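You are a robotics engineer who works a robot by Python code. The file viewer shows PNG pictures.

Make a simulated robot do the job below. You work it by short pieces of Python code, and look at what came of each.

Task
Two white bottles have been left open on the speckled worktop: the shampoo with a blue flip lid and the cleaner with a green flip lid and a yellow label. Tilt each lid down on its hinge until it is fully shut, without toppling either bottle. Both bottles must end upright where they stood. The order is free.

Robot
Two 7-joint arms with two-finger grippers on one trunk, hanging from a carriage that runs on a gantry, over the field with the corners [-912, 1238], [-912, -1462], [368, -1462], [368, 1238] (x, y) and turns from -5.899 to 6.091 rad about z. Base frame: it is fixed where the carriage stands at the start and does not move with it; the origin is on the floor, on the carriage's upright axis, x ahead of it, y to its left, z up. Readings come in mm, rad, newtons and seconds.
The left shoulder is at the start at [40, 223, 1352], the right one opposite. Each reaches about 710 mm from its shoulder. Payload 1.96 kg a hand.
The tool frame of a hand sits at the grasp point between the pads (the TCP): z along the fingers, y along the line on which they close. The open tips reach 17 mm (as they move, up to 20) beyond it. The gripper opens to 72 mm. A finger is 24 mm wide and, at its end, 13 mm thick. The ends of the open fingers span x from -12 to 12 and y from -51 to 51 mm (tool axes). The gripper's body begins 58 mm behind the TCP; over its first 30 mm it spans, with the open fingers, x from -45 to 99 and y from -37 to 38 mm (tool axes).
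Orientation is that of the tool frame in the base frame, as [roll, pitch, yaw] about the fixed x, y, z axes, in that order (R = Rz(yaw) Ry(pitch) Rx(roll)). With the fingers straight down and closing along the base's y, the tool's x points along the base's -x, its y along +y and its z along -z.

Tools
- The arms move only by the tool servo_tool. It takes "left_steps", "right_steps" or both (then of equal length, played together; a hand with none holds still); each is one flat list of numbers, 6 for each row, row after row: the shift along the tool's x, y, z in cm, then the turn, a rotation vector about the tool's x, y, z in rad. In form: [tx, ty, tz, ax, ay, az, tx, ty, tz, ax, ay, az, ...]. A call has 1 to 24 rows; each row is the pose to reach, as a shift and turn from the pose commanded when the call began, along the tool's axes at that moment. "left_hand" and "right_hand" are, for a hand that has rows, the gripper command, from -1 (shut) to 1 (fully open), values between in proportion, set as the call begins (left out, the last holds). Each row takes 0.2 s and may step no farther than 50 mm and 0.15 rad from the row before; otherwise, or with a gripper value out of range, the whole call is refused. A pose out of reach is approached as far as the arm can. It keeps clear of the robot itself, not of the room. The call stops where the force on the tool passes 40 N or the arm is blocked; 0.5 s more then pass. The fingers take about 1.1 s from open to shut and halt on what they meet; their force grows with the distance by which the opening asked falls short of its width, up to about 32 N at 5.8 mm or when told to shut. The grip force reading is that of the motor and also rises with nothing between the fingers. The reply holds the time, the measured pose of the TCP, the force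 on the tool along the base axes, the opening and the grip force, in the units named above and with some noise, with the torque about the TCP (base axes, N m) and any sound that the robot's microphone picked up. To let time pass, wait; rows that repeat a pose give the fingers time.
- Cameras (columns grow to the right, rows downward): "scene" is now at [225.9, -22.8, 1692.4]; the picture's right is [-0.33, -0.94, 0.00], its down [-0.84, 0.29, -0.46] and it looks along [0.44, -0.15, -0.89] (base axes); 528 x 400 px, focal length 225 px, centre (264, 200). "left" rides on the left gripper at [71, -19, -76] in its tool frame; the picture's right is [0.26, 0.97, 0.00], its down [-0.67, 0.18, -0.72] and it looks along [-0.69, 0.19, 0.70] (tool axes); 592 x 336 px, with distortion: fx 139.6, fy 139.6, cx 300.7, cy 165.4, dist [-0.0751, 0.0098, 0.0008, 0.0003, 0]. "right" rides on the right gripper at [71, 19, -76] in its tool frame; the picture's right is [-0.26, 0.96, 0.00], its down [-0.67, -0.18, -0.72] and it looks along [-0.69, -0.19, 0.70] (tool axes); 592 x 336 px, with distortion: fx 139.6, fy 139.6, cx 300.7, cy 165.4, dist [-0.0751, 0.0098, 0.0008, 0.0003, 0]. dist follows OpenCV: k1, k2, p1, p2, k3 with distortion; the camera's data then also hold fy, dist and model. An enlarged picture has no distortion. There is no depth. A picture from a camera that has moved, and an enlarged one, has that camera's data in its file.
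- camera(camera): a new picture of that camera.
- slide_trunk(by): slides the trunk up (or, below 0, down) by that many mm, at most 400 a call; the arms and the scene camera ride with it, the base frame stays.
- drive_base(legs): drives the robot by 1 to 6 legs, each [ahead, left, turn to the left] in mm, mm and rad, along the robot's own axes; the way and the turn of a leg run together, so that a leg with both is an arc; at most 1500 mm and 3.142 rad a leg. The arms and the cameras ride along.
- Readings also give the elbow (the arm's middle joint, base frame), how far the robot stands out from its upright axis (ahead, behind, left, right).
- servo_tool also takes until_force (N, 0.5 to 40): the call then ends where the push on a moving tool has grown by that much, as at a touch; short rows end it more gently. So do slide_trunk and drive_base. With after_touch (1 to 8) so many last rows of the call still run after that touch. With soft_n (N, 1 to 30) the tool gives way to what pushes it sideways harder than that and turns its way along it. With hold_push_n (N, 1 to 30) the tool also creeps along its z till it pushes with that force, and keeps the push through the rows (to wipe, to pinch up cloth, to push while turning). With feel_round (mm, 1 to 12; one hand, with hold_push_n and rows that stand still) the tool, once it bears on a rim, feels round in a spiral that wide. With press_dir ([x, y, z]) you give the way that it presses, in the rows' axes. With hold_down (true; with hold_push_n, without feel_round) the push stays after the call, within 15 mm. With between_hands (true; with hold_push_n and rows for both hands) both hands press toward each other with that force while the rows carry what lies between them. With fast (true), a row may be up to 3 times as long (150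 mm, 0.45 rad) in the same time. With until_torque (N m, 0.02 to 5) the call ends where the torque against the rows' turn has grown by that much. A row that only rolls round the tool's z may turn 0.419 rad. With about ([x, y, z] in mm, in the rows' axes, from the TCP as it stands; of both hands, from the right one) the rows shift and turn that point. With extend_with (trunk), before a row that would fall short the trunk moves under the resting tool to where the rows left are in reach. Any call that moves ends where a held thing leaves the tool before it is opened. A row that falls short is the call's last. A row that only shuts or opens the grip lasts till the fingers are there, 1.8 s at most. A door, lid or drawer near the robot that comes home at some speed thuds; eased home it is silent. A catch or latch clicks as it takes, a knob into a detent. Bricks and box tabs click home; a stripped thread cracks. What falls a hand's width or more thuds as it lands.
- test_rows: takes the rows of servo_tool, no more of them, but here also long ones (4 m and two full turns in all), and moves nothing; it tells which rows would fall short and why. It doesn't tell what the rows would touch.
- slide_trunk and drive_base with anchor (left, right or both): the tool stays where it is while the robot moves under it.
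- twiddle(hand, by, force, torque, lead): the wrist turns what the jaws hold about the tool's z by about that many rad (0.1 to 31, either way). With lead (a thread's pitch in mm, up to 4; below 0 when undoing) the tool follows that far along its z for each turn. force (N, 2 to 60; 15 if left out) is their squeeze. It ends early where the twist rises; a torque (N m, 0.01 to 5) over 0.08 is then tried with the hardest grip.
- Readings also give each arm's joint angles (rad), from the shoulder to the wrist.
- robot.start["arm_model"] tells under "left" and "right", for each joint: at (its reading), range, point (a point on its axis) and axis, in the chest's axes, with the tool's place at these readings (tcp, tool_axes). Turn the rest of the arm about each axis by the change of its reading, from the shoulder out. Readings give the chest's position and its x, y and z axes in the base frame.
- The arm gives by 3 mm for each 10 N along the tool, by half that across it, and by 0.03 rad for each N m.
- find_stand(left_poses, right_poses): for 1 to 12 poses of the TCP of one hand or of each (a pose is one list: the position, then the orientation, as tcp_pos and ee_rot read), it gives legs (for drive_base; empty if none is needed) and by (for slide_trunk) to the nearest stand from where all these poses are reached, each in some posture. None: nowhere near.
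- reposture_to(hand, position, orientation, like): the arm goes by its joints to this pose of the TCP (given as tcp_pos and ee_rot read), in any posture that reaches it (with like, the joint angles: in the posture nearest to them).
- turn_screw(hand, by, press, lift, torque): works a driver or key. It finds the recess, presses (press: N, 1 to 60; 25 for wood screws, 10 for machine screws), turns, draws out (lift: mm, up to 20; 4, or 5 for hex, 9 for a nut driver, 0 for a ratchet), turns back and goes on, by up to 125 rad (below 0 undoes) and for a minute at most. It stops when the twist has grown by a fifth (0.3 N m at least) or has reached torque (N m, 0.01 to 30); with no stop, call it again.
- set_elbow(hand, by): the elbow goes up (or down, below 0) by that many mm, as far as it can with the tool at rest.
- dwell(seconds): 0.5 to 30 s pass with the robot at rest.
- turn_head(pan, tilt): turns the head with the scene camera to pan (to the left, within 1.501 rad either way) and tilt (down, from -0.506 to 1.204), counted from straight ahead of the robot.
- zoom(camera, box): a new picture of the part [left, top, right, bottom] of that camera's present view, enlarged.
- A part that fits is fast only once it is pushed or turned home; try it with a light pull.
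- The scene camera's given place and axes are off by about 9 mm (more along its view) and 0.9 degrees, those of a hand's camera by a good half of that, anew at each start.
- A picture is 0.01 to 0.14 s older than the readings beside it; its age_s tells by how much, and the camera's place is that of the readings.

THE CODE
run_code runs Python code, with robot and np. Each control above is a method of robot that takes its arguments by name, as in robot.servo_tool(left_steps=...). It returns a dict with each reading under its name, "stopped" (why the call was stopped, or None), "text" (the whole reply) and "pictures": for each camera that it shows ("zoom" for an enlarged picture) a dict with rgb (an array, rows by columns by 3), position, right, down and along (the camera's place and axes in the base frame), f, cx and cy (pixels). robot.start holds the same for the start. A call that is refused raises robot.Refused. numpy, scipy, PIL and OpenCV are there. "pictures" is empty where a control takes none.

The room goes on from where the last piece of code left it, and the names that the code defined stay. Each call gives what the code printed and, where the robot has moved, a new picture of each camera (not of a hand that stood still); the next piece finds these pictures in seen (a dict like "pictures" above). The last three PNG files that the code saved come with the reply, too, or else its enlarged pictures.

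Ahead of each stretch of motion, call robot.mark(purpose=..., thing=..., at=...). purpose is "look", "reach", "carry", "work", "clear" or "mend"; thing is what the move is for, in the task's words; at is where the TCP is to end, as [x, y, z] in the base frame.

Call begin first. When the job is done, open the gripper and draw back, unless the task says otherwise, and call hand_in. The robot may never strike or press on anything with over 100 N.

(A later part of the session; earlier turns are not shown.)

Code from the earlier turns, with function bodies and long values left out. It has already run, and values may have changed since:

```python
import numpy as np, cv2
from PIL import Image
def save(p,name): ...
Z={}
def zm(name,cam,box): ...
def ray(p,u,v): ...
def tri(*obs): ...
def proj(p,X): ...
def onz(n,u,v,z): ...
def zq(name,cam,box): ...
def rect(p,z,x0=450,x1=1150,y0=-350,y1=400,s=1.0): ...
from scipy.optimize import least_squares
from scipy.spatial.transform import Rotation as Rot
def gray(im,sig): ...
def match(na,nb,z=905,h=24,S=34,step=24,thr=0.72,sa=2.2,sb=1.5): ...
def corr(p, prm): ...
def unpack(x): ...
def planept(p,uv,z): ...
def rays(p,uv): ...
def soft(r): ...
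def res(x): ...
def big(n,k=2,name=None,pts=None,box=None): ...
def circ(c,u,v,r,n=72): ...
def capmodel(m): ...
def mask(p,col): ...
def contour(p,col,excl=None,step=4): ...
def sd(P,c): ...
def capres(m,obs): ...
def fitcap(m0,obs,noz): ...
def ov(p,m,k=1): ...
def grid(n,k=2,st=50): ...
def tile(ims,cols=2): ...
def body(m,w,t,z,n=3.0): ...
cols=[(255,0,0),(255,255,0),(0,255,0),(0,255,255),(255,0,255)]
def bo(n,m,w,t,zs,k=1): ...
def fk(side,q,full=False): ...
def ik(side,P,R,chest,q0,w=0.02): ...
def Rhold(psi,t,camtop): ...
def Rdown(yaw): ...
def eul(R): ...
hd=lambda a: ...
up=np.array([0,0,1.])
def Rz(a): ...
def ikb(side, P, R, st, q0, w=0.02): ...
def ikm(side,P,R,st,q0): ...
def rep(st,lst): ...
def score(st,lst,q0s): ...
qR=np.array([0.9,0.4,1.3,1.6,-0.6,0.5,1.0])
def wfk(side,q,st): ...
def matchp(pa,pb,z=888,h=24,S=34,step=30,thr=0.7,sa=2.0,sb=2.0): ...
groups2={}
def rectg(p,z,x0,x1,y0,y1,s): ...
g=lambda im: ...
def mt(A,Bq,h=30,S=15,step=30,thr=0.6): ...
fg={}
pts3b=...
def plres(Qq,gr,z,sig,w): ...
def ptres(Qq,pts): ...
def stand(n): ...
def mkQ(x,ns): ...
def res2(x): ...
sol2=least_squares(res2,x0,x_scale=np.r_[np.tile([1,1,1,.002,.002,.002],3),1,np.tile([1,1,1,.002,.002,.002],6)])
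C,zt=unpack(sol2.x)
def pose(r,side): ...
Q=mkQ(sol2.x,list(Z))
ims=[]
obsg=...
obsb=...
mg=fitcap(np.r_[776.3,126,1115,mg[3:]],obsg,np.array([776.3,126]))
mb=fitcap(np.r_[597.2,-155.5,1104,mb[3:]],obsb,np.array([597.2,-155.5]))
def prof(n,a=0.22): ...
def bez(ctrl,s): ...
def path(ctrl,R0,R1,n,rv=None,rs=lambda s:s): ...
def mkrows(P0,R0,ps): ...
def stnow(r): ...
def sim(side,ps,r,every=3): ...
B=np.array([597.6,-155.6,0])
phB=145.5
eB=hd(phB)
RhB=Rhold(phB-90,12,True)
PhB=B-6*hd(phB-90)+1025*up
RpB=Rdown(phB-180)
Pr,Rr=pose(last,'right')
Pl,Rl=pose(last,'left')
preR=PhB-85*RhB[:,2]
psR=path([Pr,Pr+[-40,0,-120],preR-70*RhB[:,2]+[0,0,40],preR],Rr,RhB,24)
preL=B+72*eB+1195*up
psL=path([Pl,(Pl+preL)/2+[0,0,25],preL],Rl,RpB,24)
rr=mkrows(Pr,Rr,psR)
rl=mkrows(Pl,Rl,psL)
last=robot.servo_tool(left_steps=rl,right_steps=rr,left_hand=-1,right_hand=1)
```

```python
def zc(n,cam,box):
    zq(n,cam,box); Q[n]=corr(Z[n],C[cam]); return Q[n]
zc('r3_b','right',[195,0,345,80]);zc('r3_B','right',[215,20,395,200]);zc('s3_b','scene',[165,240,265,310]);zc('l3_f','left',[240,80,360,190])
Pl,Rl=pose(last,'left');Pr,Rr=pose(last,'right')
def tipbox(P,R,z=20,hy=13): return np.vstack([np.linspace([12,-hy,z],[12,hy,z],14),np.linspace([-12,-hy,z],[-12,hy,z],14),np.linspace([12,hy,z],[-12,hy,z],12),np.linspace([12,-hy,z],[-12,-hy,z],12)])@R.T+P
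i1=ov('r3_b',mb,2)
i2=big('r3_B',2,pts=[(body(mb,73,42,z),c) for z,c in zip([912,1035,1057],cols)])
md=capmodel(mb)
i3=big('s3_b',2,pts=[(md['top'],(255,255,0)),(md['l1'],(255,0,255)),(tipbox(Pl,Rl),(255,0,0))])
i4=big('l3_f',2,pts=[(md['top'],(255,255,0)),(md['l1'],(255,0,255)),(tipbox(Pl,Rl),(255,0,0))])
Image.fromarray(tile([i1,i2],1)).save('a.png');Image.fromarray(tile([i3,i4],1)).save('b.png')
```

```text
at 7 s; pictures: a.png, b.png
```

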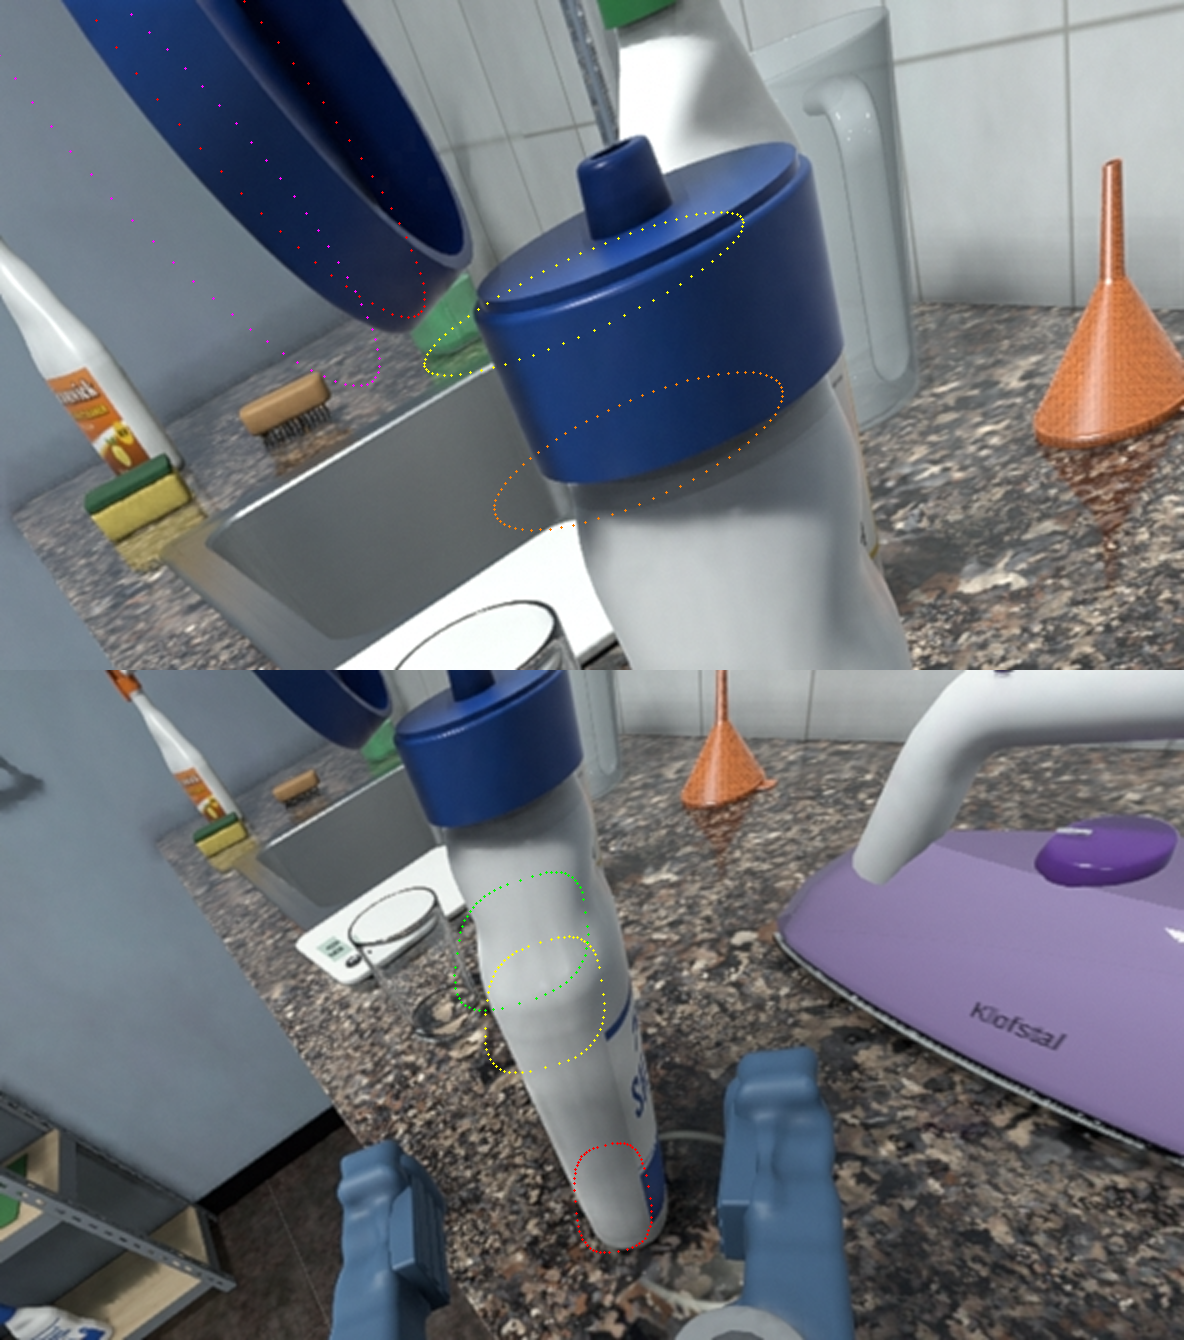

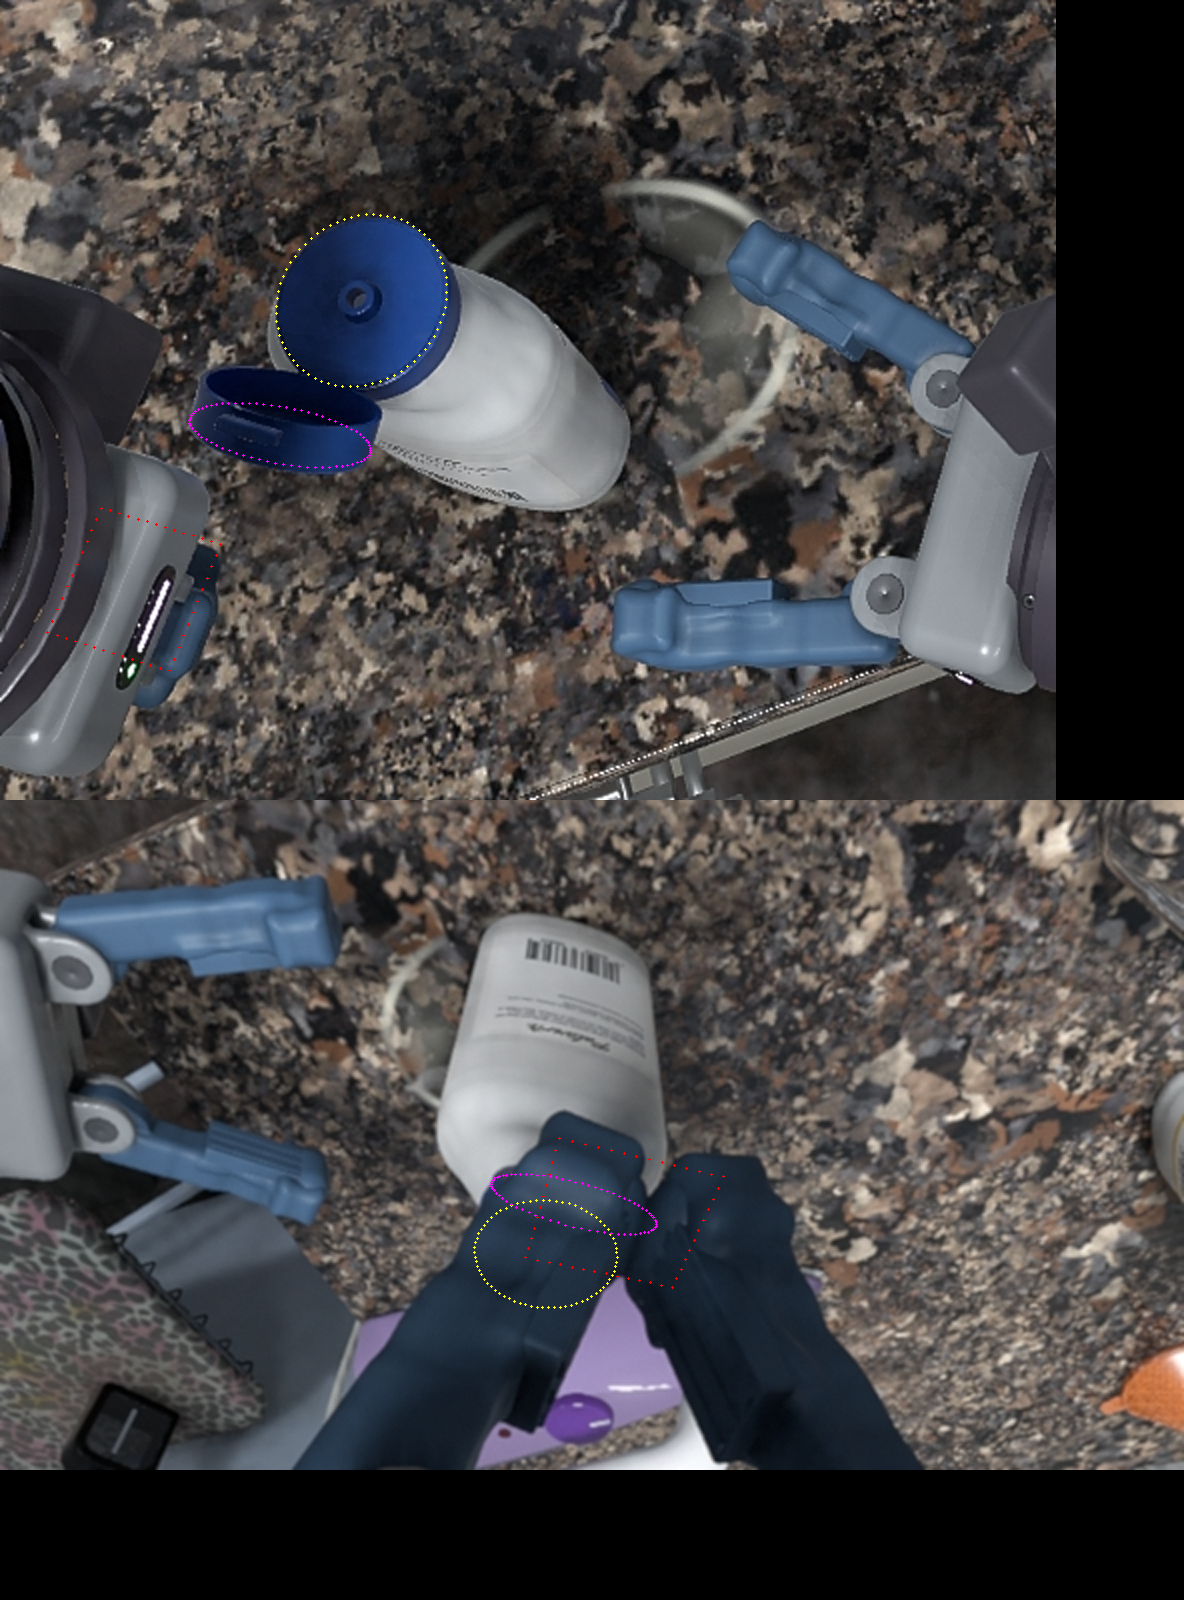

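```python
zc('r3_all','right',[220,30,470,230]);zc('l3_all','left',[230,30,470,200]);zc('l3_g','left',[410,160,470,220]);zc('s3_all','scene',[60,150,290,330])
for a_,b_ in [('s2_all','r3_all'),('s2_all','l3_all'),('s2_all','s3_all')]:
    o=matchp(Q[a_],Q[b_],z=909,h=18,S=20,step=16,sa=1.8,sb=1.8,thr=0.72);groups2[(a_,b_)]=o[::max(1,len(o)//150),:4];print(a_,b_,len(o),np.median(o[:,4:],0),o[:,4:].std(0))
Image.fromarray(tile([grid('l3_g',2),grid('r3_all',2)],1)).save('a.png')
```

```text
s2_all r3_all 489 [11.969  -2.3134] [3.3805 2.1407]
s2_all l3_all 611 [-1.494  -0.1189] [0.5531 0.6631]
s2_all s3_all 948 [-0.3905  0.0843] [0.1767 0.2585]
at 7 s; pictures: a.png
```

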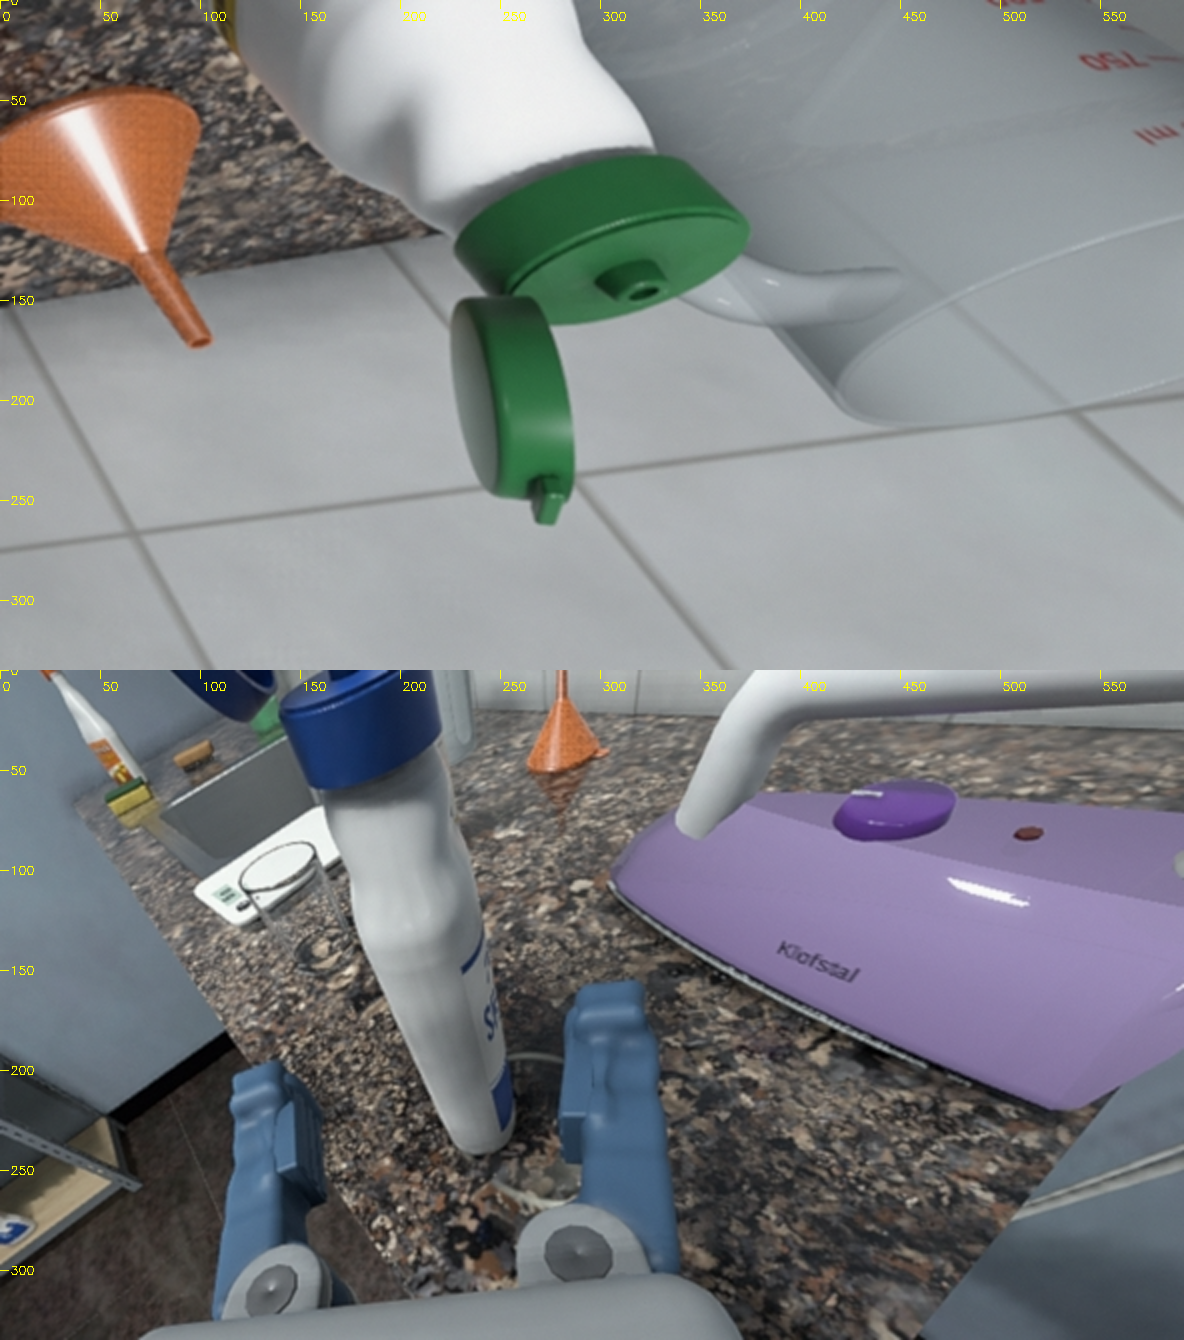

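```python
pts3b[1].append(('l3_g',323,146)); pts3b[4]+= [('r3_b',305,75),('s3_b',178.5,149)]; pts3b[5]+=[('l3_g',100,171),('r3_b',556,81)]
def stand(n): return {'1':1,'2':1,'3':2,'4':3,'5':4}.get(n[1],0)
NS=3
names=sorted({n for k in list(groups2)+list(fg) for n in k}|{o[0] for ob in pts3b for o in ob})
def res3(x):
    C,z=unpack(x);Qq=mkQ(x,names)
    r=plres(Qq,groups2,z,0.6,0.4)+plres(Qq,fg,0,0.6,0.5)+ptres(Qq,pts3b)
    r+=list(C['scene'][:3]/[6,6,10])+list(C['scene'][3:]/0.01)
    for c in ('right','left'): r+=list(C[c][:3]/[3.5,3.5,6])+list(C[c][3:]/0.006)
    r+=list(x[19:]/np.tile([.5,.5,.5,.0015,.0015,.0015],3*NS))
    return np.array(r)
x0=np.r_[sol2.x,np.zeros(18)]
sol3=least_squares(res3,x0,x_scale=np.r_[np.tile([1,1,1,.002,.002,.002],3),1,np.tile([1,1,1,.002,.002,.002],3*NS)])
C,zt=unpack(sol3.x);print(C,zt,np.median(np.abs(sol3.fun)))
print(np.sqrt(np.diag(np.linalg.inv(sol3.jac.T@sol3.jac)))[:19]); print(sol3.x[19:].reshape(-1,6))
Q=mkQ(sol3.x,list(Z))
T3=[tri(*[(Q[n],u,v) for n,u,v in ob]) for ob in pts3b]
for ob,t in zip(pts3b,T3): print(ob[0],t)
print('bolts scene/left', tri((Q['s3_b'],471,194),(Q['l3_f'],49,164)),tri((Q['s3_b'],442,297),(Q['l3_f'],36,86)))
for t in (tri((Q['s3_b'],471,194),(Q['l3_f'],49,164),(Q['r3_all'],289,293)),tri((Q['s3_b'],442,297),(Q['l3_f'],36,86),(Q['r3_all'],131,311))): print(t,Rr.T@(t[0]-Pr))
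```

```text
{'scene': array([ 4.8384,  0.9891,  7.6163, -0.0006,  0.0128, -0.0013]), 'right': array([ 1.5262,  3.3825,  1.5928,  0.002 , -0.0003,  0.0001]), 'left': array([-6.0477,  3.9781, -8.5656,  0.0026,  0.0022,  0.0009])} 908.4727639772802 0.08044087842462616
[1.0142 0.7433 1.6843 0.0012 0.0013 0.0013 0.8112 0.5161 1.487  0.001  0.001  0.0012 0.6368 0.6534 1.5795 0.0011 0.0012 0.0012 1.2519]
[[-0.1151  0.1978 -0.0451 -0.0002 -0.0001 -0.0006]
 [ 0.9664 -0.0165 -0.2008  0.0014  0.0006 -0.0005]
 [-0.6219 -0.6475 -0.0508  0.0008 -0.0007 -0.0003]
 [ 0.0929 -0.1047  0.0593 -0.      0.0001  0.0004]
 [-0.4727  0.0361 -0.0461  0.0004 -0.0004  0.0013]
 [-0.1008  0.0294 -1.0769  0.0008 -0.0003  0.0003]
 [ 0.0558 -0.0862  0.0048  0.0002  0.0003  0.0002]
 [-0.4626  0.0494  0.2579 -0.0017 -0.0003 -0.0008]
 [ 0.5992  0.6994  1.0682 -0.0014  0.0012 -0.    ]]
('s_all', 123, 292) (array([593.5, 243.6, 924.2]), [0.3, 0.1, 0.2])
('s_g', 171, 223) (array([ 779.6,  123. , 1118.6]), [0.8, 0.8, 0.1, 0.4, 0.2, 0.5])
('s_g', 231, 113) (array([ 788.1,   87.5, 1154.4]), [0.6, 0.9, 0.5, 0.7, 0.5])
('s_b', 203, 184) (array([ 569.9, -138. , 1144.5]), [0.1, 0.6, 0.5, 0.3, 0.3])
('s_b', 233, 157) (array([ 599.8, -158.9, 1108.5]), [0.4, 0.9, 0.1, 0.3, 0.2, 0.7, 0.1])
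('s_g', 152, 47) (array([1005. ,  148.9,  998.7]), [0.9, 1.0, 0.5, 0.7])
bolts scene/left (array([ 542. , -284.9, 1060.5]), [0.7, 0.7]) (array([ 501.2, -256.4, 1060.2]), [0.2, 0.2])
(array([ 542.2, -285. , 1060.3]), [0.5, 0.9, 0.4]) [  8.0306  25.3885 -50.7178]
(array([ 500.9, -256. , 1061.3]), [0.5, 0.4, 0.4]) [  9.0548 -25.0757 -50.6331]
at 7 s; pictures: none, as the robot has not moved
```

```python
def mask(p,col):
    im=cv2.GaussianBlur(p['rgb'],(0,0),1).astype(float);r,g,b=im[...,0],im[...,1],im[...,2]
    if col=='g': m=(g>1.18*r+4)&(g>1.1*b+2)
    else: m=(b>1.35*r+6)&(b>1.35*g+4)&(r<g*1.05+2)
    m=cv2.morphologyEx(m.astype(np.uint8),cv2.MORPH_OPEN,np.ones((3,3)))
    n,l,st,_=cv2.connectedComponentsWithStats(m); k=np.where(st[1:,4]>0.25*st[1:,4].max())[0]+1; return np.isin(l,k).astype(np.uint8)
def contour(p,col,excl=None,step=4):
    m=mask(p,col); cs,_=cv2.findContours(m,cv2.RETR_EXTERNAL,cv2.CHAIN_APPROX_NONE); c=np.vstack([x[::step,0] for x in cs]).astype(float)+0.5
    c=c[(c[:,1]>3)&(c[:,0]>3)]
    if excl: c=c[~excl(c[:,0],c[:,1])]
    return c
obsg=[(Q['s_g'],contour(Q['s_g'],'g',lambda u,v:v<112)),(Q['r_g'],contour(Q['r_g'],'g',lambda u,v:v>286,2)),(Q['l_g'],contour(Q['l_g'],'g',lambda u,v:(u>257)|((v>250)&(u<215)),2)),
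      (Q['r2_g'],contour(Q['r2_g'],'g',lambda u,v:(u>322)&(v>195))),(Q['l2_g'],contour(Q['l2_g'],'g',lambda u,v:(v>288))),(Q['l3_g'],contour(Q['l3_g'],'g',lambda u,v:(v>247)|((u<245)&(v>160))))]
obsb=[(Q['s_b'],contour(Q['s_b'],'b',lambda u,v:(u>235)&(v>160))),(Q['r_b'],contour(Q['r_b'],'b')),(Q['l_b'],contour(Q['l_b'],'b')),
      (Q['s2_b'],contour(Q['s2_b'],'b')),(Q['r2_b'],contour(Q['r2_b'],'b',lambda u,v:(u>445))),(Q['l2_b'],contour(Q['l2_b'],'b',lambda u,v:v<4)),
      (Q['r3_b'],contour(Q['r3_b'],'b',lambda u,v:(u>240)&(u<400)&(v<145),6))]
mg=fitcap(np.r_[779.6,123,1114,mg[3:]],obsg,T3[1][0][:2]);mb=fitcap(np.r_[599.8,-158.9,1103,mb[3:]],obsb,T3[4][0][:2])
Image.fromarray(tile([ov(n,m) for n,m in [('s2_b',mb),('r2_b',mb),('r3_b',mb),('l3_g',mg),('r2_g',mg),('l2_g',mg)]],3)).save('m2.png')
Image.fromarray(tile([big(n,2,pts=[(body(mb,73,42,z),c) for z,c in zip([912,1035,1052],cols)])[:,200:900] for n in ['r3_B','s3_b','l3_f']],3)).save('a.png')
```

```text
[ 779.6  123.3 1113.7   19.3   14.9   -1.4    1.9    9.4   20.3    1.5] [-78.637 109.78 ] 0.9222472940029987
[ 600.4 -158.9 1102.6   20.2   14.7    2.5    1.9    9.6   20.6    2.2] [145.4197 111.1641] 1.2551713751508036
at 7 s; pictures: m2.png
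```

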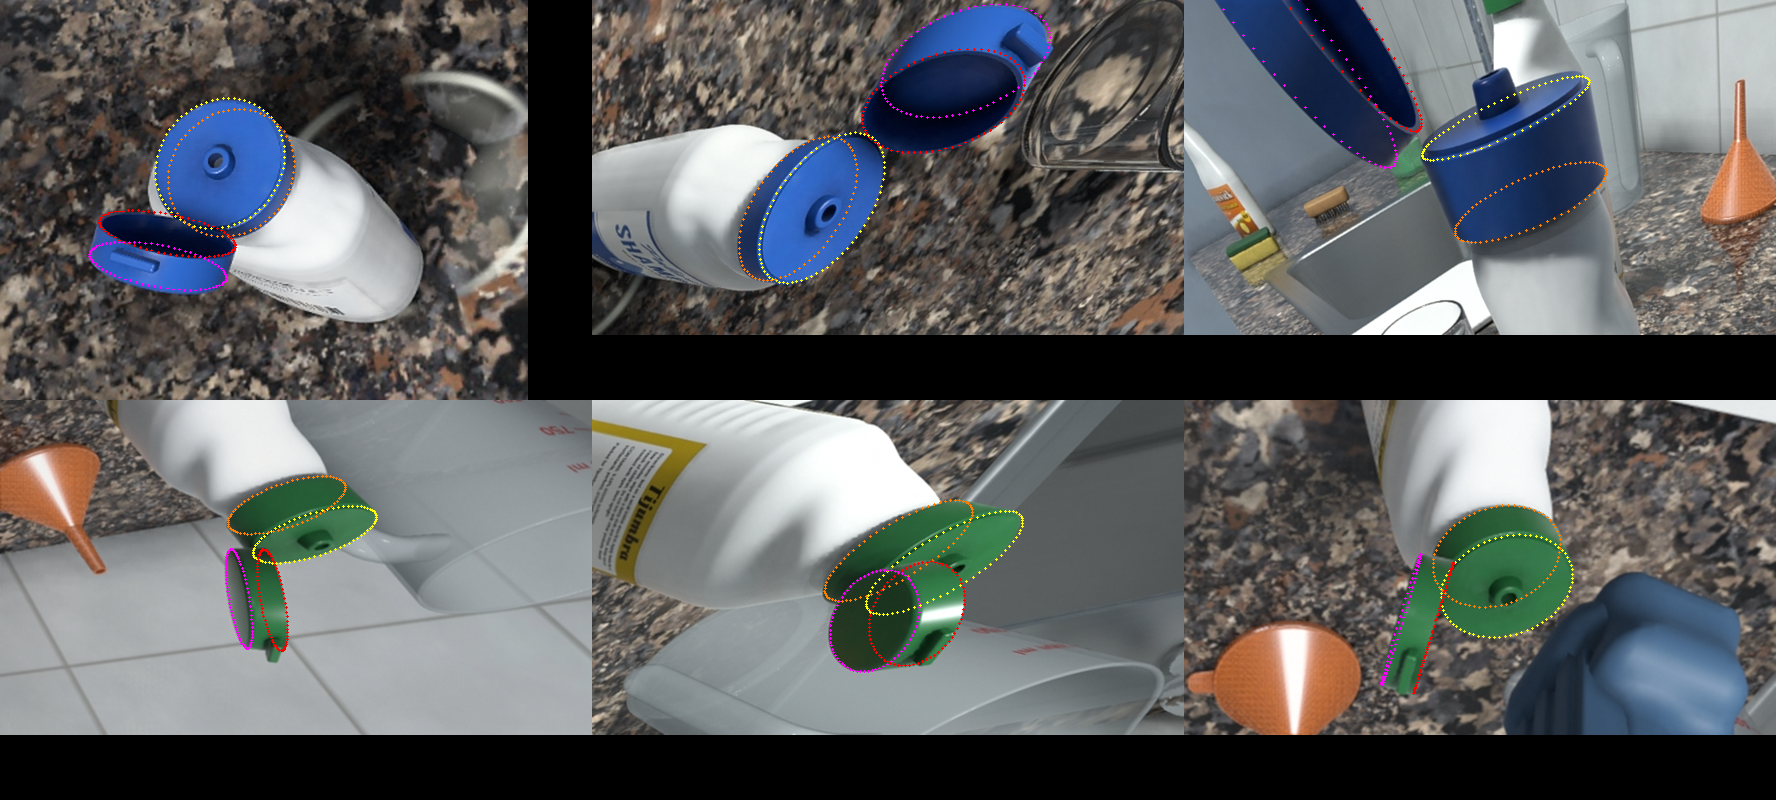

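View /workdir/runs/start0/a.png

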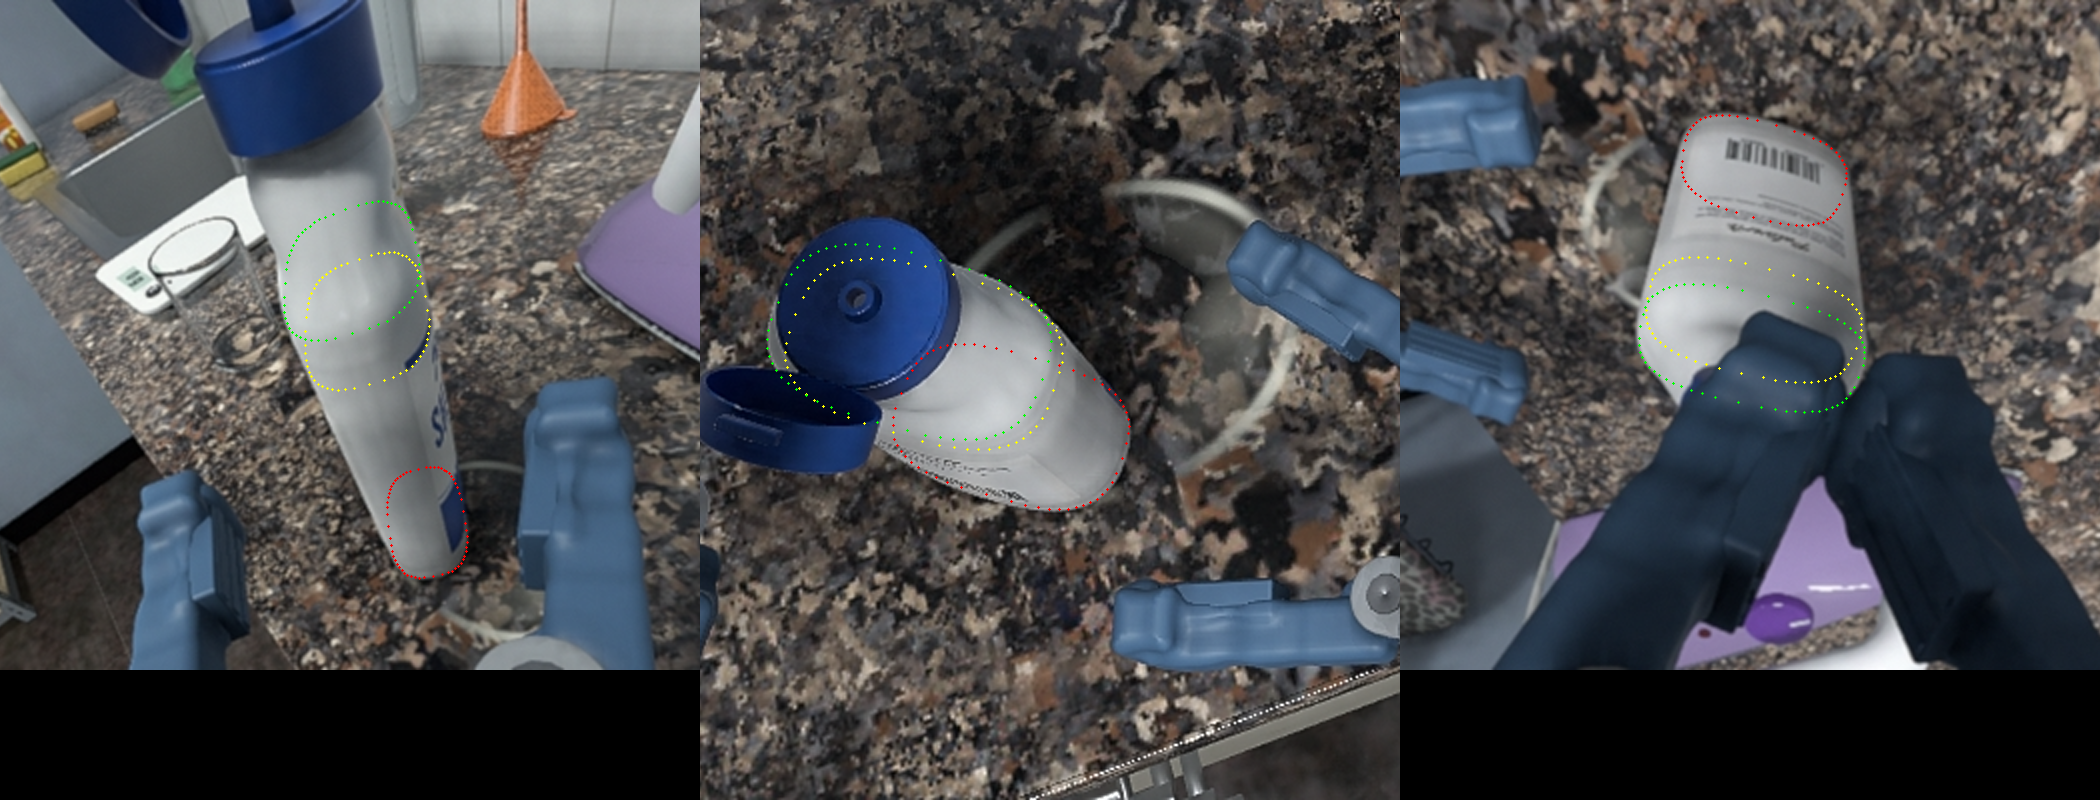

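```python
B=np.array([600.2,-158.9,0]);phB=145.4;eB=hd(phB)
RhB=Rhold(phB-90,12,True);PhB=B-5*hd(phB-90)+1033*up
RpB=Rdown(phB-180)
TIP=20
def tcp_for(c,e,s,z): return c-(s-12)*e+(z+TIP)*up   # s: leading edge of the fingertips, from cap centre toward its front
Pr,Rr=pose(last,'right');Pl,Rl=pose(last,'left')
n=8
psR=path([Pr,PhB-55*RhB[:,2],PhB-25*RhB[:,2],PhB],Rr,RhB,n)
stL=tcp_for(B,eB,-54,1132)
psL=path([Pl,stL+[0,0,25]+4*eB,stL],Rl,RpB,n)
rr=mkrows(Pr,Rr,psR);rl=mkrows(Pl,Rl,psL)
t=robot.test_rows(left_steps=rl,right_steps=rr);print(t['text'])
if 'every row' in t['text']:
    robot.mark(purpose='reach',thing='shampoo bottle',at=list(map(float,PhB)))
    last=robot.servo_tool(left_steps=rl,right_steps=rr)
    print(last['text']);print(PhB,stL)
    Pr,Rr=pose(last,'right');print('bottle in tool',Rr.T@(B+1033*up-Pr))
```

```text
max step [14.139  0.001]
max step [7.545 0.001]
every row is in reach
time: 9.6
left_tcp_pos: [546.9, -121.0, 1151.9]
left_ee_rot: [3.137, -0.003, 2.533]
left_force: [-0.3, 0.8, -1.1]
left_wrist_torque: [-0.01, -0.01, -0.01]
left_grip_width: 0.0
left_grasp_force: 30.7
left_joint angles: [2.592, -0.166, 0.311, 2.101, 0.035, -0.469, -0.279]
left_elbow: [406.0, -67.4, 1555.5]
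right_tcp_pos: [596.6, -161.2, 1033.6]
right_ee_rot: [-3.131, -1.368, 0.954]
right_force: [0.5, 0.6, 0.0]
right_wrist_torque: [0.04, 0.02, -0.02]
right_grip_width: 72.0
right_grasp_force: 0.1
right_joint angles: [0.929, 0.368, 1.171, 1.585, -0.579, 0.255, 1.0]
right_elbow: [451.0, -532.5, 1193.3]
left joints allow a turn about the tool's z of: [1.047, -3.491]
right joints allow a turn about the tool's z of: [2.793, -4.887]
trunk travel left (down, up): [-675.0, 165.0]
robot x, y, heading: [211.9, -240.4, 0.005]
stands out: [436.0, 94.0, 281.0, 361.0]
chest position: [212.2, -241.4, 1352.0]
chest axes: [[1.0, 0.0032, 0.0], [-0.0032, 1.0, 0.0], [0.0, 0.0, 1.0]]
head pan, tilt: [-0.335, 1.089]
[ 597.3608 -163.0157 1033.    ] [ 545.873  -121.4223 1152.    ]
bottle in tool [0.2096 1.6485 3.981 ]
at 10 s; pictures: scene, right, left
```

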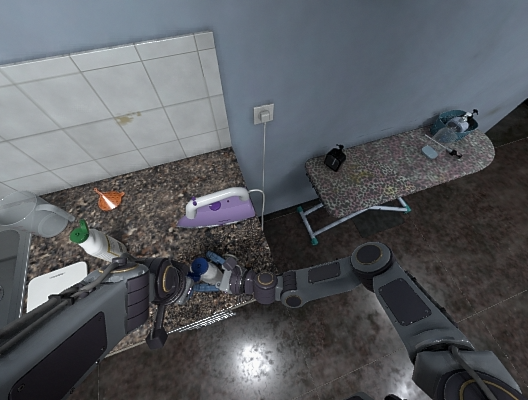

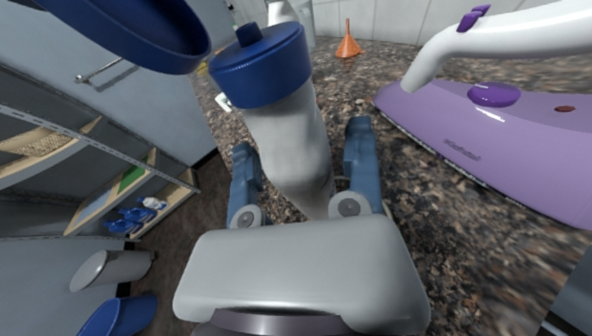

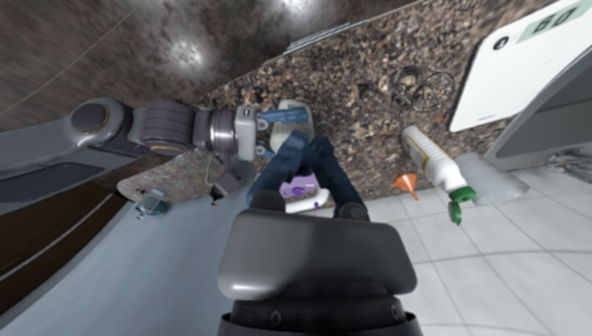

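```python
zc('r4_b','right',[150,0,390,135]);zc('s4_b','scene',[165,240,265,310])
Image.fromarray(tile([ov('r4_b',mb,2),big('s4_b',2,pts=[(capmodel(mb)['top'],(255,255,0))])],1)).save('a.png')
ob=[(Q['r4_b'],contour(Q['r4_b'],'b',lambda u,v:((u>250)&(v<100)&(u<330))|(v>260),5))]
f=lambda d:capres(mb+np.r_[d,np.zeros(7)],ob)
d=least_squares(f,np.zeros(3)).x;print(d,'bottle in tool',Rr.T@(B+d+1033*up-Pr))
```

```text
[0.5328 0.3966 0.392 ] bottle in tool [0.7208 1.8595 4.5187]
at 10 s; pictures: a.png
```

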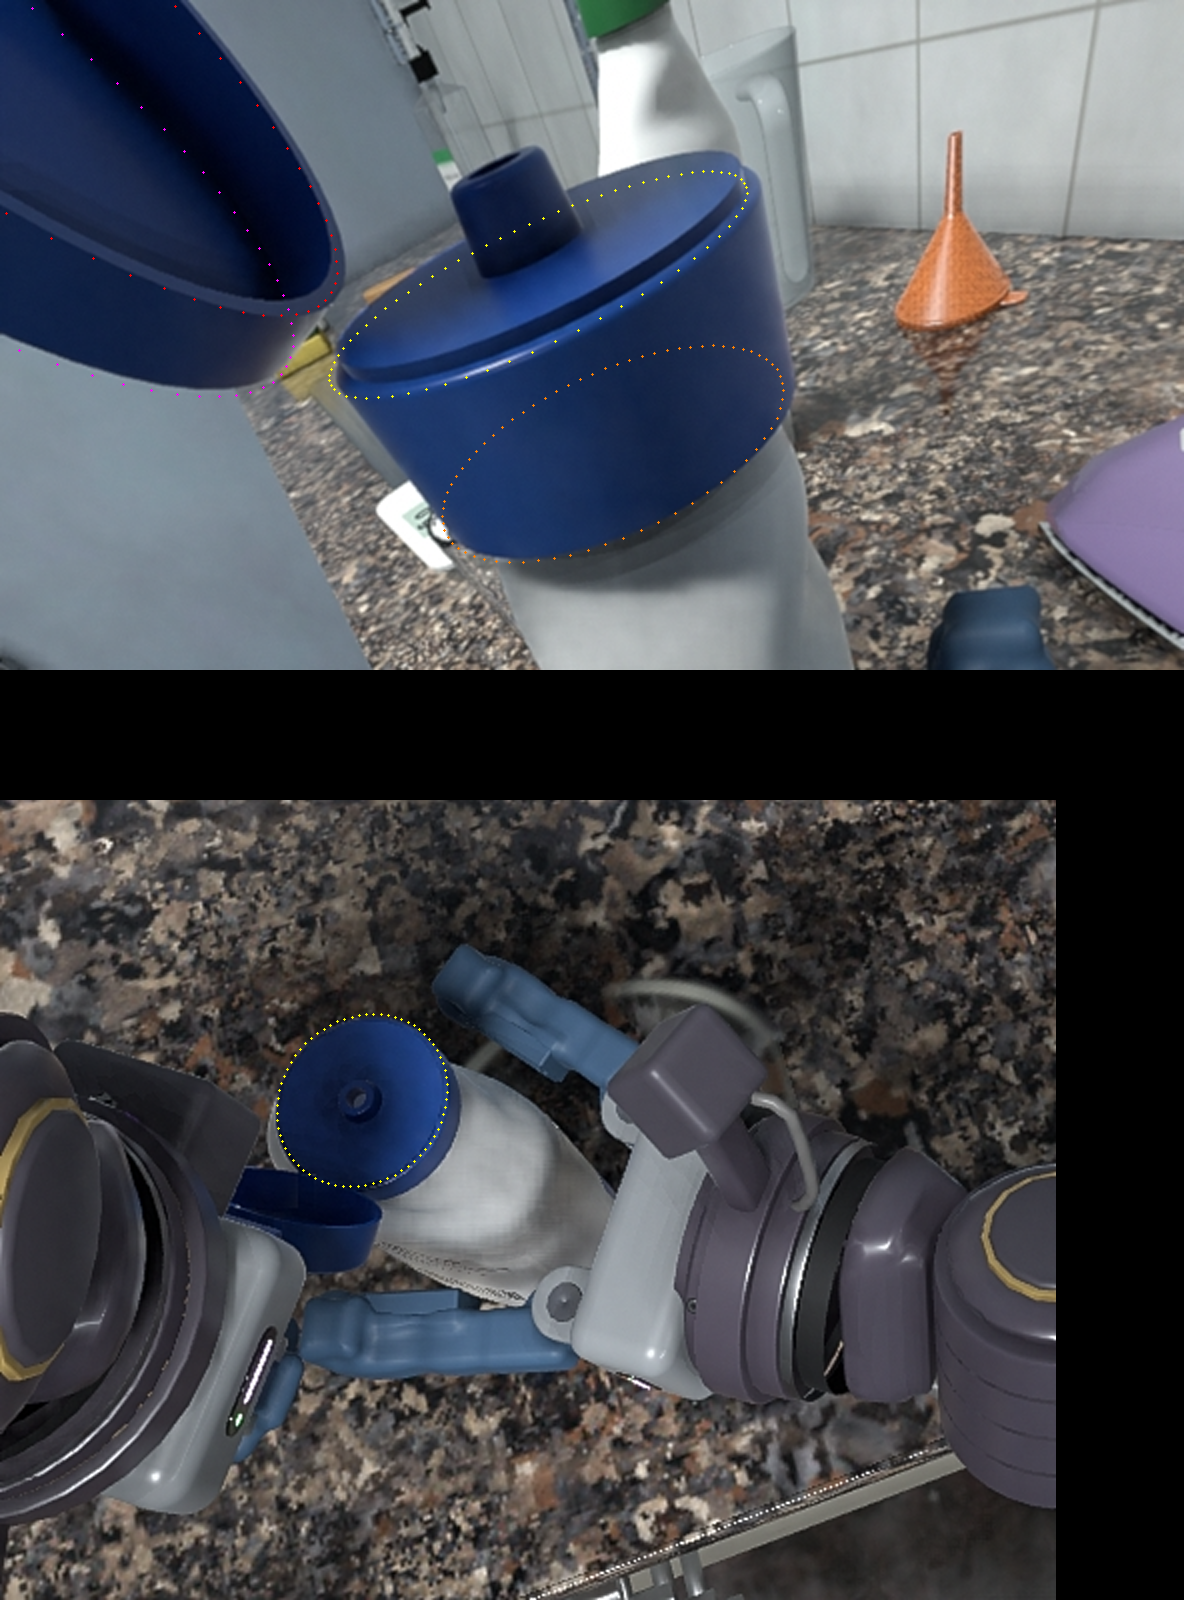

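```python
robot.mark(purpose='reach',thing='shampoo bottle',at=list(map(float,PhB)))
last=robot.servo_tool(right_steps=[0,0.18,0,0,0,0]*4,right_hand=2*38.5/72-1)
print(last['text'])
```

```text
time: 10.7
left_tcp_pos: [546.9, -121.1, 1152.0]
left_ee_rot: [3.137, -0.003, 2.533]
left_force: [-0.2, 0.1, 0.0]
left_mean force: [-0.29, -0.19, 0.01]
left_wrist_torque: [-0.02, 0.0, 0.01]
left_grip_width: 0.0
left_grasp_force: 30.2
left_joint angles: [2.592, -0.164, 0.311, 2.101, 0.035, -0.469, -0.279]
left_elbow: [405.2, -66.6, 1555.1]
right_tcp_pos: [597.9, -163.3, 1034.1]
right_ee_rot: [-3.131, -1.368, 0.954]
right_force: [1.4, -0.4, 0.8]
right_mean force: [-0.27, 0.25, 0.24]
right_wrist_torque: [0.0, -0.04, 0.02]
right_grip_width: 42.9
right_grasp_force: 20.9
right_joint angles: [0.932, 0.372, 1.171, 1.583, -0.578, 0.25, 1.004]
right_elbow: [448.9, -534.5, 1192.5]
right joints allow a turn about the tool's z of: [2.793, -4.887]
trunk travel left (down, up): [-675.0, 165.0]
robot x, y, heading: [211.9, -240.4, 0.005]
stands out: [427.0, 94.0, 281.0, 362.0]
chest position: [212.2, -241.4, 1352.0]
chest axes: [[1.0, 0.0032, 0.0], [-0.0032, 1.0, 0.0], [0.0, 0.0, 1.0]]
head pan, tilt: [-0.335, 1.089]
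at 11 s; pictures: scene, right
```

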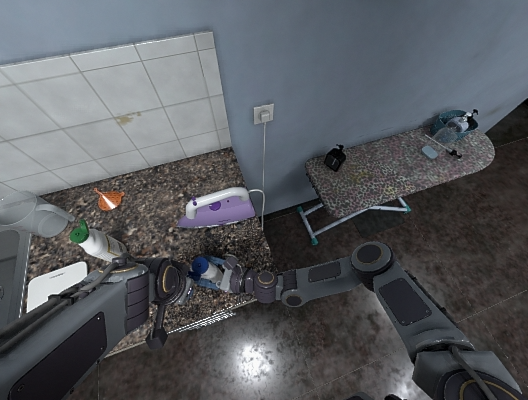

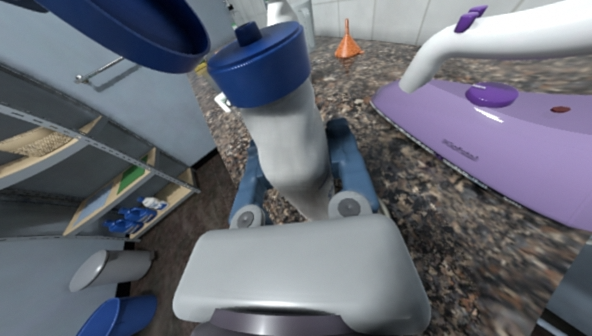

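```python
def arc_pts(m,r=32,deep=6.5):
    cx,cy,z,R,Hc,phi,th,Hl,dh,hz=m; o=Hl-hz; out=[]
    for t in np.radians([100,90,80,70,60,51,42,34,27,20,14,9.5,6,3,0]):
        out.append((-dh+r*np.cos(t)-o*np.sin(t), z+hz+r*np.sin(t)+o*np.cos(t)))
    s,zz=out[-1]
    for d in np.linspace(deep/5,deep,5): out.append((s,zz-d))
    return out
ap=[(-50,1132),(-44,1132.3),(-38.5,1133.5)]+arc_pts(mb)
print(np.round(ap,1).tolist(),len(ap))
Pl,Rl=pose(last,'left')
psL=[(tcp_for(B,eB,s,z),Rl) for s,z in ap]
rl=mkrows(Pl,Rl,psL)
t=robot.test_rows(left_steps=rl);print(t['text'])
if 'every row' in t['text']:
    robot.mark(purpose='work',thing='blue flip lid of the shampoo',at=list(map(float,tcp_for(B,eB,ap[-1][0],1112.2))))
    last=robot.servo_tool(left_steps=rl,until_force=18)
    print(last['text'])
    Pl,Rl=pose(last,'left');print('s',-(Pl-B)@eB+12,'tip z',Pl[2]-TIP)
```

```text
[[-50.0, 1132.0], [-44.0, 1132.3], [-38.5, 1133.5], [-33.5, 1135.0], [-28.1, 1136.8], [-22.4, 1137.6], [-16.7, 1137.4], [-11.1, 1136.2], [-6.3, 1134.3], [-1.8, 1131.7], [1.7, 1128.9], [4.5, 1126.0], [6.9, 1122.7], [8.6, 1119.8], [9.7, 1117.4], [10.4, 1115.5], [11.0, 1113.9], [11.4, 1112.2], [11.4, 1110.9], [11.4, 1109.6], [11.4, 1108.3], [11.4, 1107.0], [11.4, 1105.7]] 23
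max step [6.007 0.   ]
every row is in reach
time: 15.7
left_tcp_pos: [599.7, -159.8, 1132.2]
left_ee_rot: [3.137, -0.001, 2.533]
left_force: [-1.3, 1.1, 16.6]
left_wrist_torque: [-0.04, 0.04, -0.01]
left_grip_width: 0.0
left_grasp_force: 27.2
left_joint angles: [2.388, -0.22, 0.346, 1.787, 0.103, -0.574, -0.269]
left_elbow: [440.9, -82.9, 1517.6]
right_tcp_pos: [598.1, -163.1, 1034.1]
right_ee_rot: [-3.131, -1.368, 0.954]
right_force: [-1.2, -0.8, -0.5]
right_wrist_torque: [0.02, -0.01, -0.01]
right_grip_width: 42.9
right_grasp_force: 20.5
right_joint angles: [0.93, 0.37, 1.171, 1.581, -0.578, 0.25, 1.004]
right_elbow: [449.2, -532.5, 1193.2]
left joints allow a turn about the tool's z of: [1.047, -3.665]
trunk travel left (down, up): [-675.0, 165.0]
robot x, y, heading: [211.8, -240.4, 0.005]
stands out: [433.0, 94.0, 284.0, 362.0]
chest position: [212.1, -241.4, 1352.7]
chest axes: [[1.0, 0.0032, 0.0004], [-0.0032, 1.0, 0.0001], [-0.0004, -0.0002, 1.0]]
head pan, tilt: [-0.335, 1.089]
heard: click
s 12.099491186280574 tip z 1112.2
at 16 s; pictures: scene, left
```

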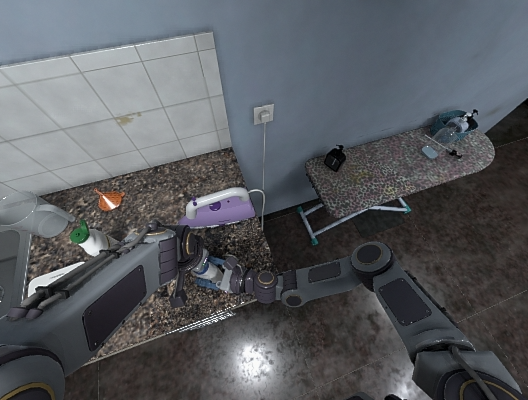

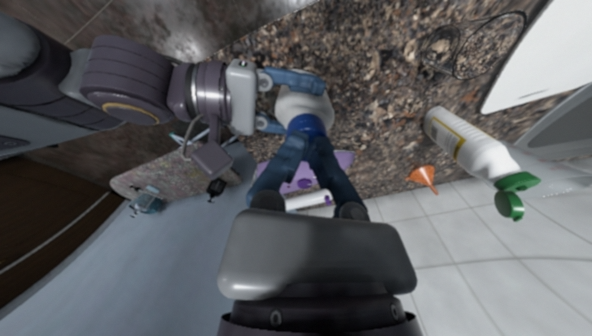

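```python
zc('r5_b','right',[170,0,370,112])
Image.fromarray(big('r5_b',2)).save('a.png')
```

```text
at 16 s; pictures: a.png
```

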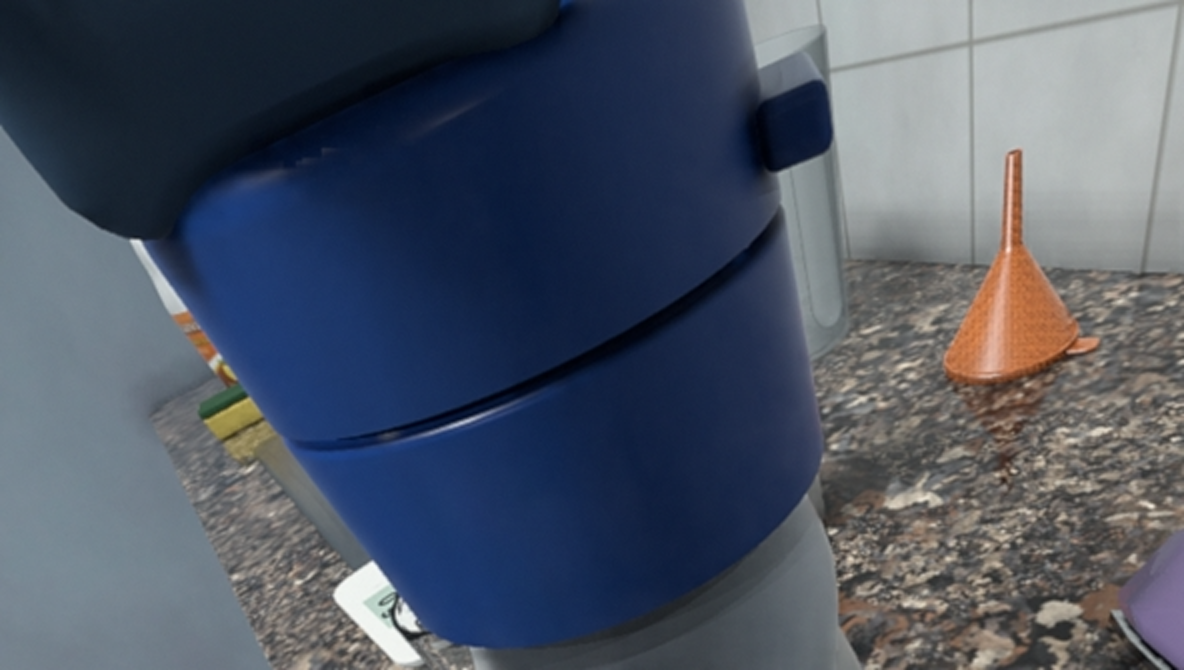

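```python
G=np.array([779.6,123.2,0]);phG=-78.6;eG=hd(phG)
gl=tri((Q['s_gl'],224,188),(Q['r_gl'],349,199),(Q['l_gl'],292,205))[0];print('glass',gl)
Image.fromarray(tile([big(n,2,pts=[(body(mg,74,42,z),c) for z,c in zip([912,1030,1055],cols)])[:,:1000] for n in ['s2_g','r2_g','s_G','l3_all']],2)).save('a.png')
RhG=Rhold(phG+90,14,True);PhG=G-5*hd(phG+90)+1042*up
RpG=Rdown(phG)
LG3=[('hold','left',PhG,RhG),('pre','left',PhG-85*RhG[:,2],RhG),('push','right',tcp_for(G,eG,11,1117),RpG),('prepush','right',tcp_for(G,eG,-54,1143),RpG)]
qRp=np.array([2.1,-0.1,0.8,1.2,0.8,-0.9,1.5])
for st in [(345,-15,0.5,1352),(350,10,0.45,1352),(350,-20,0.58,1352),(330,0,0.5,1352)]:
    o,qs=score(st,LG3,[qR,qR,qRp,qRp]);print(st,np.round(o,2))
    for (k,s,*_),q in zip(LG3,qs): print('   ',k,np.round(q,2),np.round(wfk(s,q,st)[2][3]))
```

```text
glass [614.  92. 992.]
(345, -15, 0.5, 1352) [0.4  0.43 0.46 0.62]
    hold [ 0.73 -0.    1.36  1.26 -0.96  0.79  0.76] [ 435.  256. 1154.]
    pre [ 0.11  0.03  1.87  1.7  -1.    0.42 -0.05] [ 315.  202. 1093.]
    push [ 2.02  0.06  0.85  1.36  0.97 -0.58  1.61] [ 698.  -71. 1449.]
    prepush [ 2.22  0.23  0.7   1.62  0.85 -0.59  1.63] [ 699. -124. 1490.]
(350, 10, 0.45, 1352) [0.35 0.36 0.49 0.63]
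    hold [ 0.53 -0.05  1.58  1.26 -1.03  0.64  0.47] [ 425.  248. 1129.]
    pre [ 0.01 -0.04  1.91  1.69 -1.02  0.33 -0.14] [ 316.  201. 1093.]
    push [ 2.04  0.08  0.86  1.43  0.97 -0.55  1.6 ] [ 701.  -69. 1453.]
    prepush [ 2.24  0.24  0.7   1.67  0.84 -0.57  1.61] [ 697. -120. 1494.]
(350, -20, 0.58, 1352) [0.36 0.44 0.54 0.62]
    hold [ 0.72 -0.05  1.37  1.23 -0.89  0.74  0.78] [ 422.  247. 1153.]
    pre [ 0.19  0.04  1.77  1.67 -0.99  0.46  0.03] [ 317.  205. 1096.]
    push [ 2.1   0.13  0.75  1.51  0.85 -0.57  1.74] [ 711.  -69. 1467.]
    prepush [ 2.26  0.33  0.67  1.73  0.85 -0.54  1.69] [ 717. -127. 1496.]
(330, 0, 0.5, 1352) [0.32 0.37 0.5  0.63]
    hold [ 0.77 -0.08  1.31  1.15 -0.9   0.82  0.88] [ 435.  256. 1163.]
    pre [ 0.17 -0.04  1.83  1.6  -1.02  0.43 -0.01] [ 320.  207. 1097.]
    push [ 2.04  0.1   0.79  1.37  0.93 -0.59  1.58] [ 687.  -65. 1453.]
    prepush [ 2.22  0.27  0.66  1.61  0.84 -0.6   1.57] [ 687. -118. 1490.]
at 16 s; pictures: a.png
```

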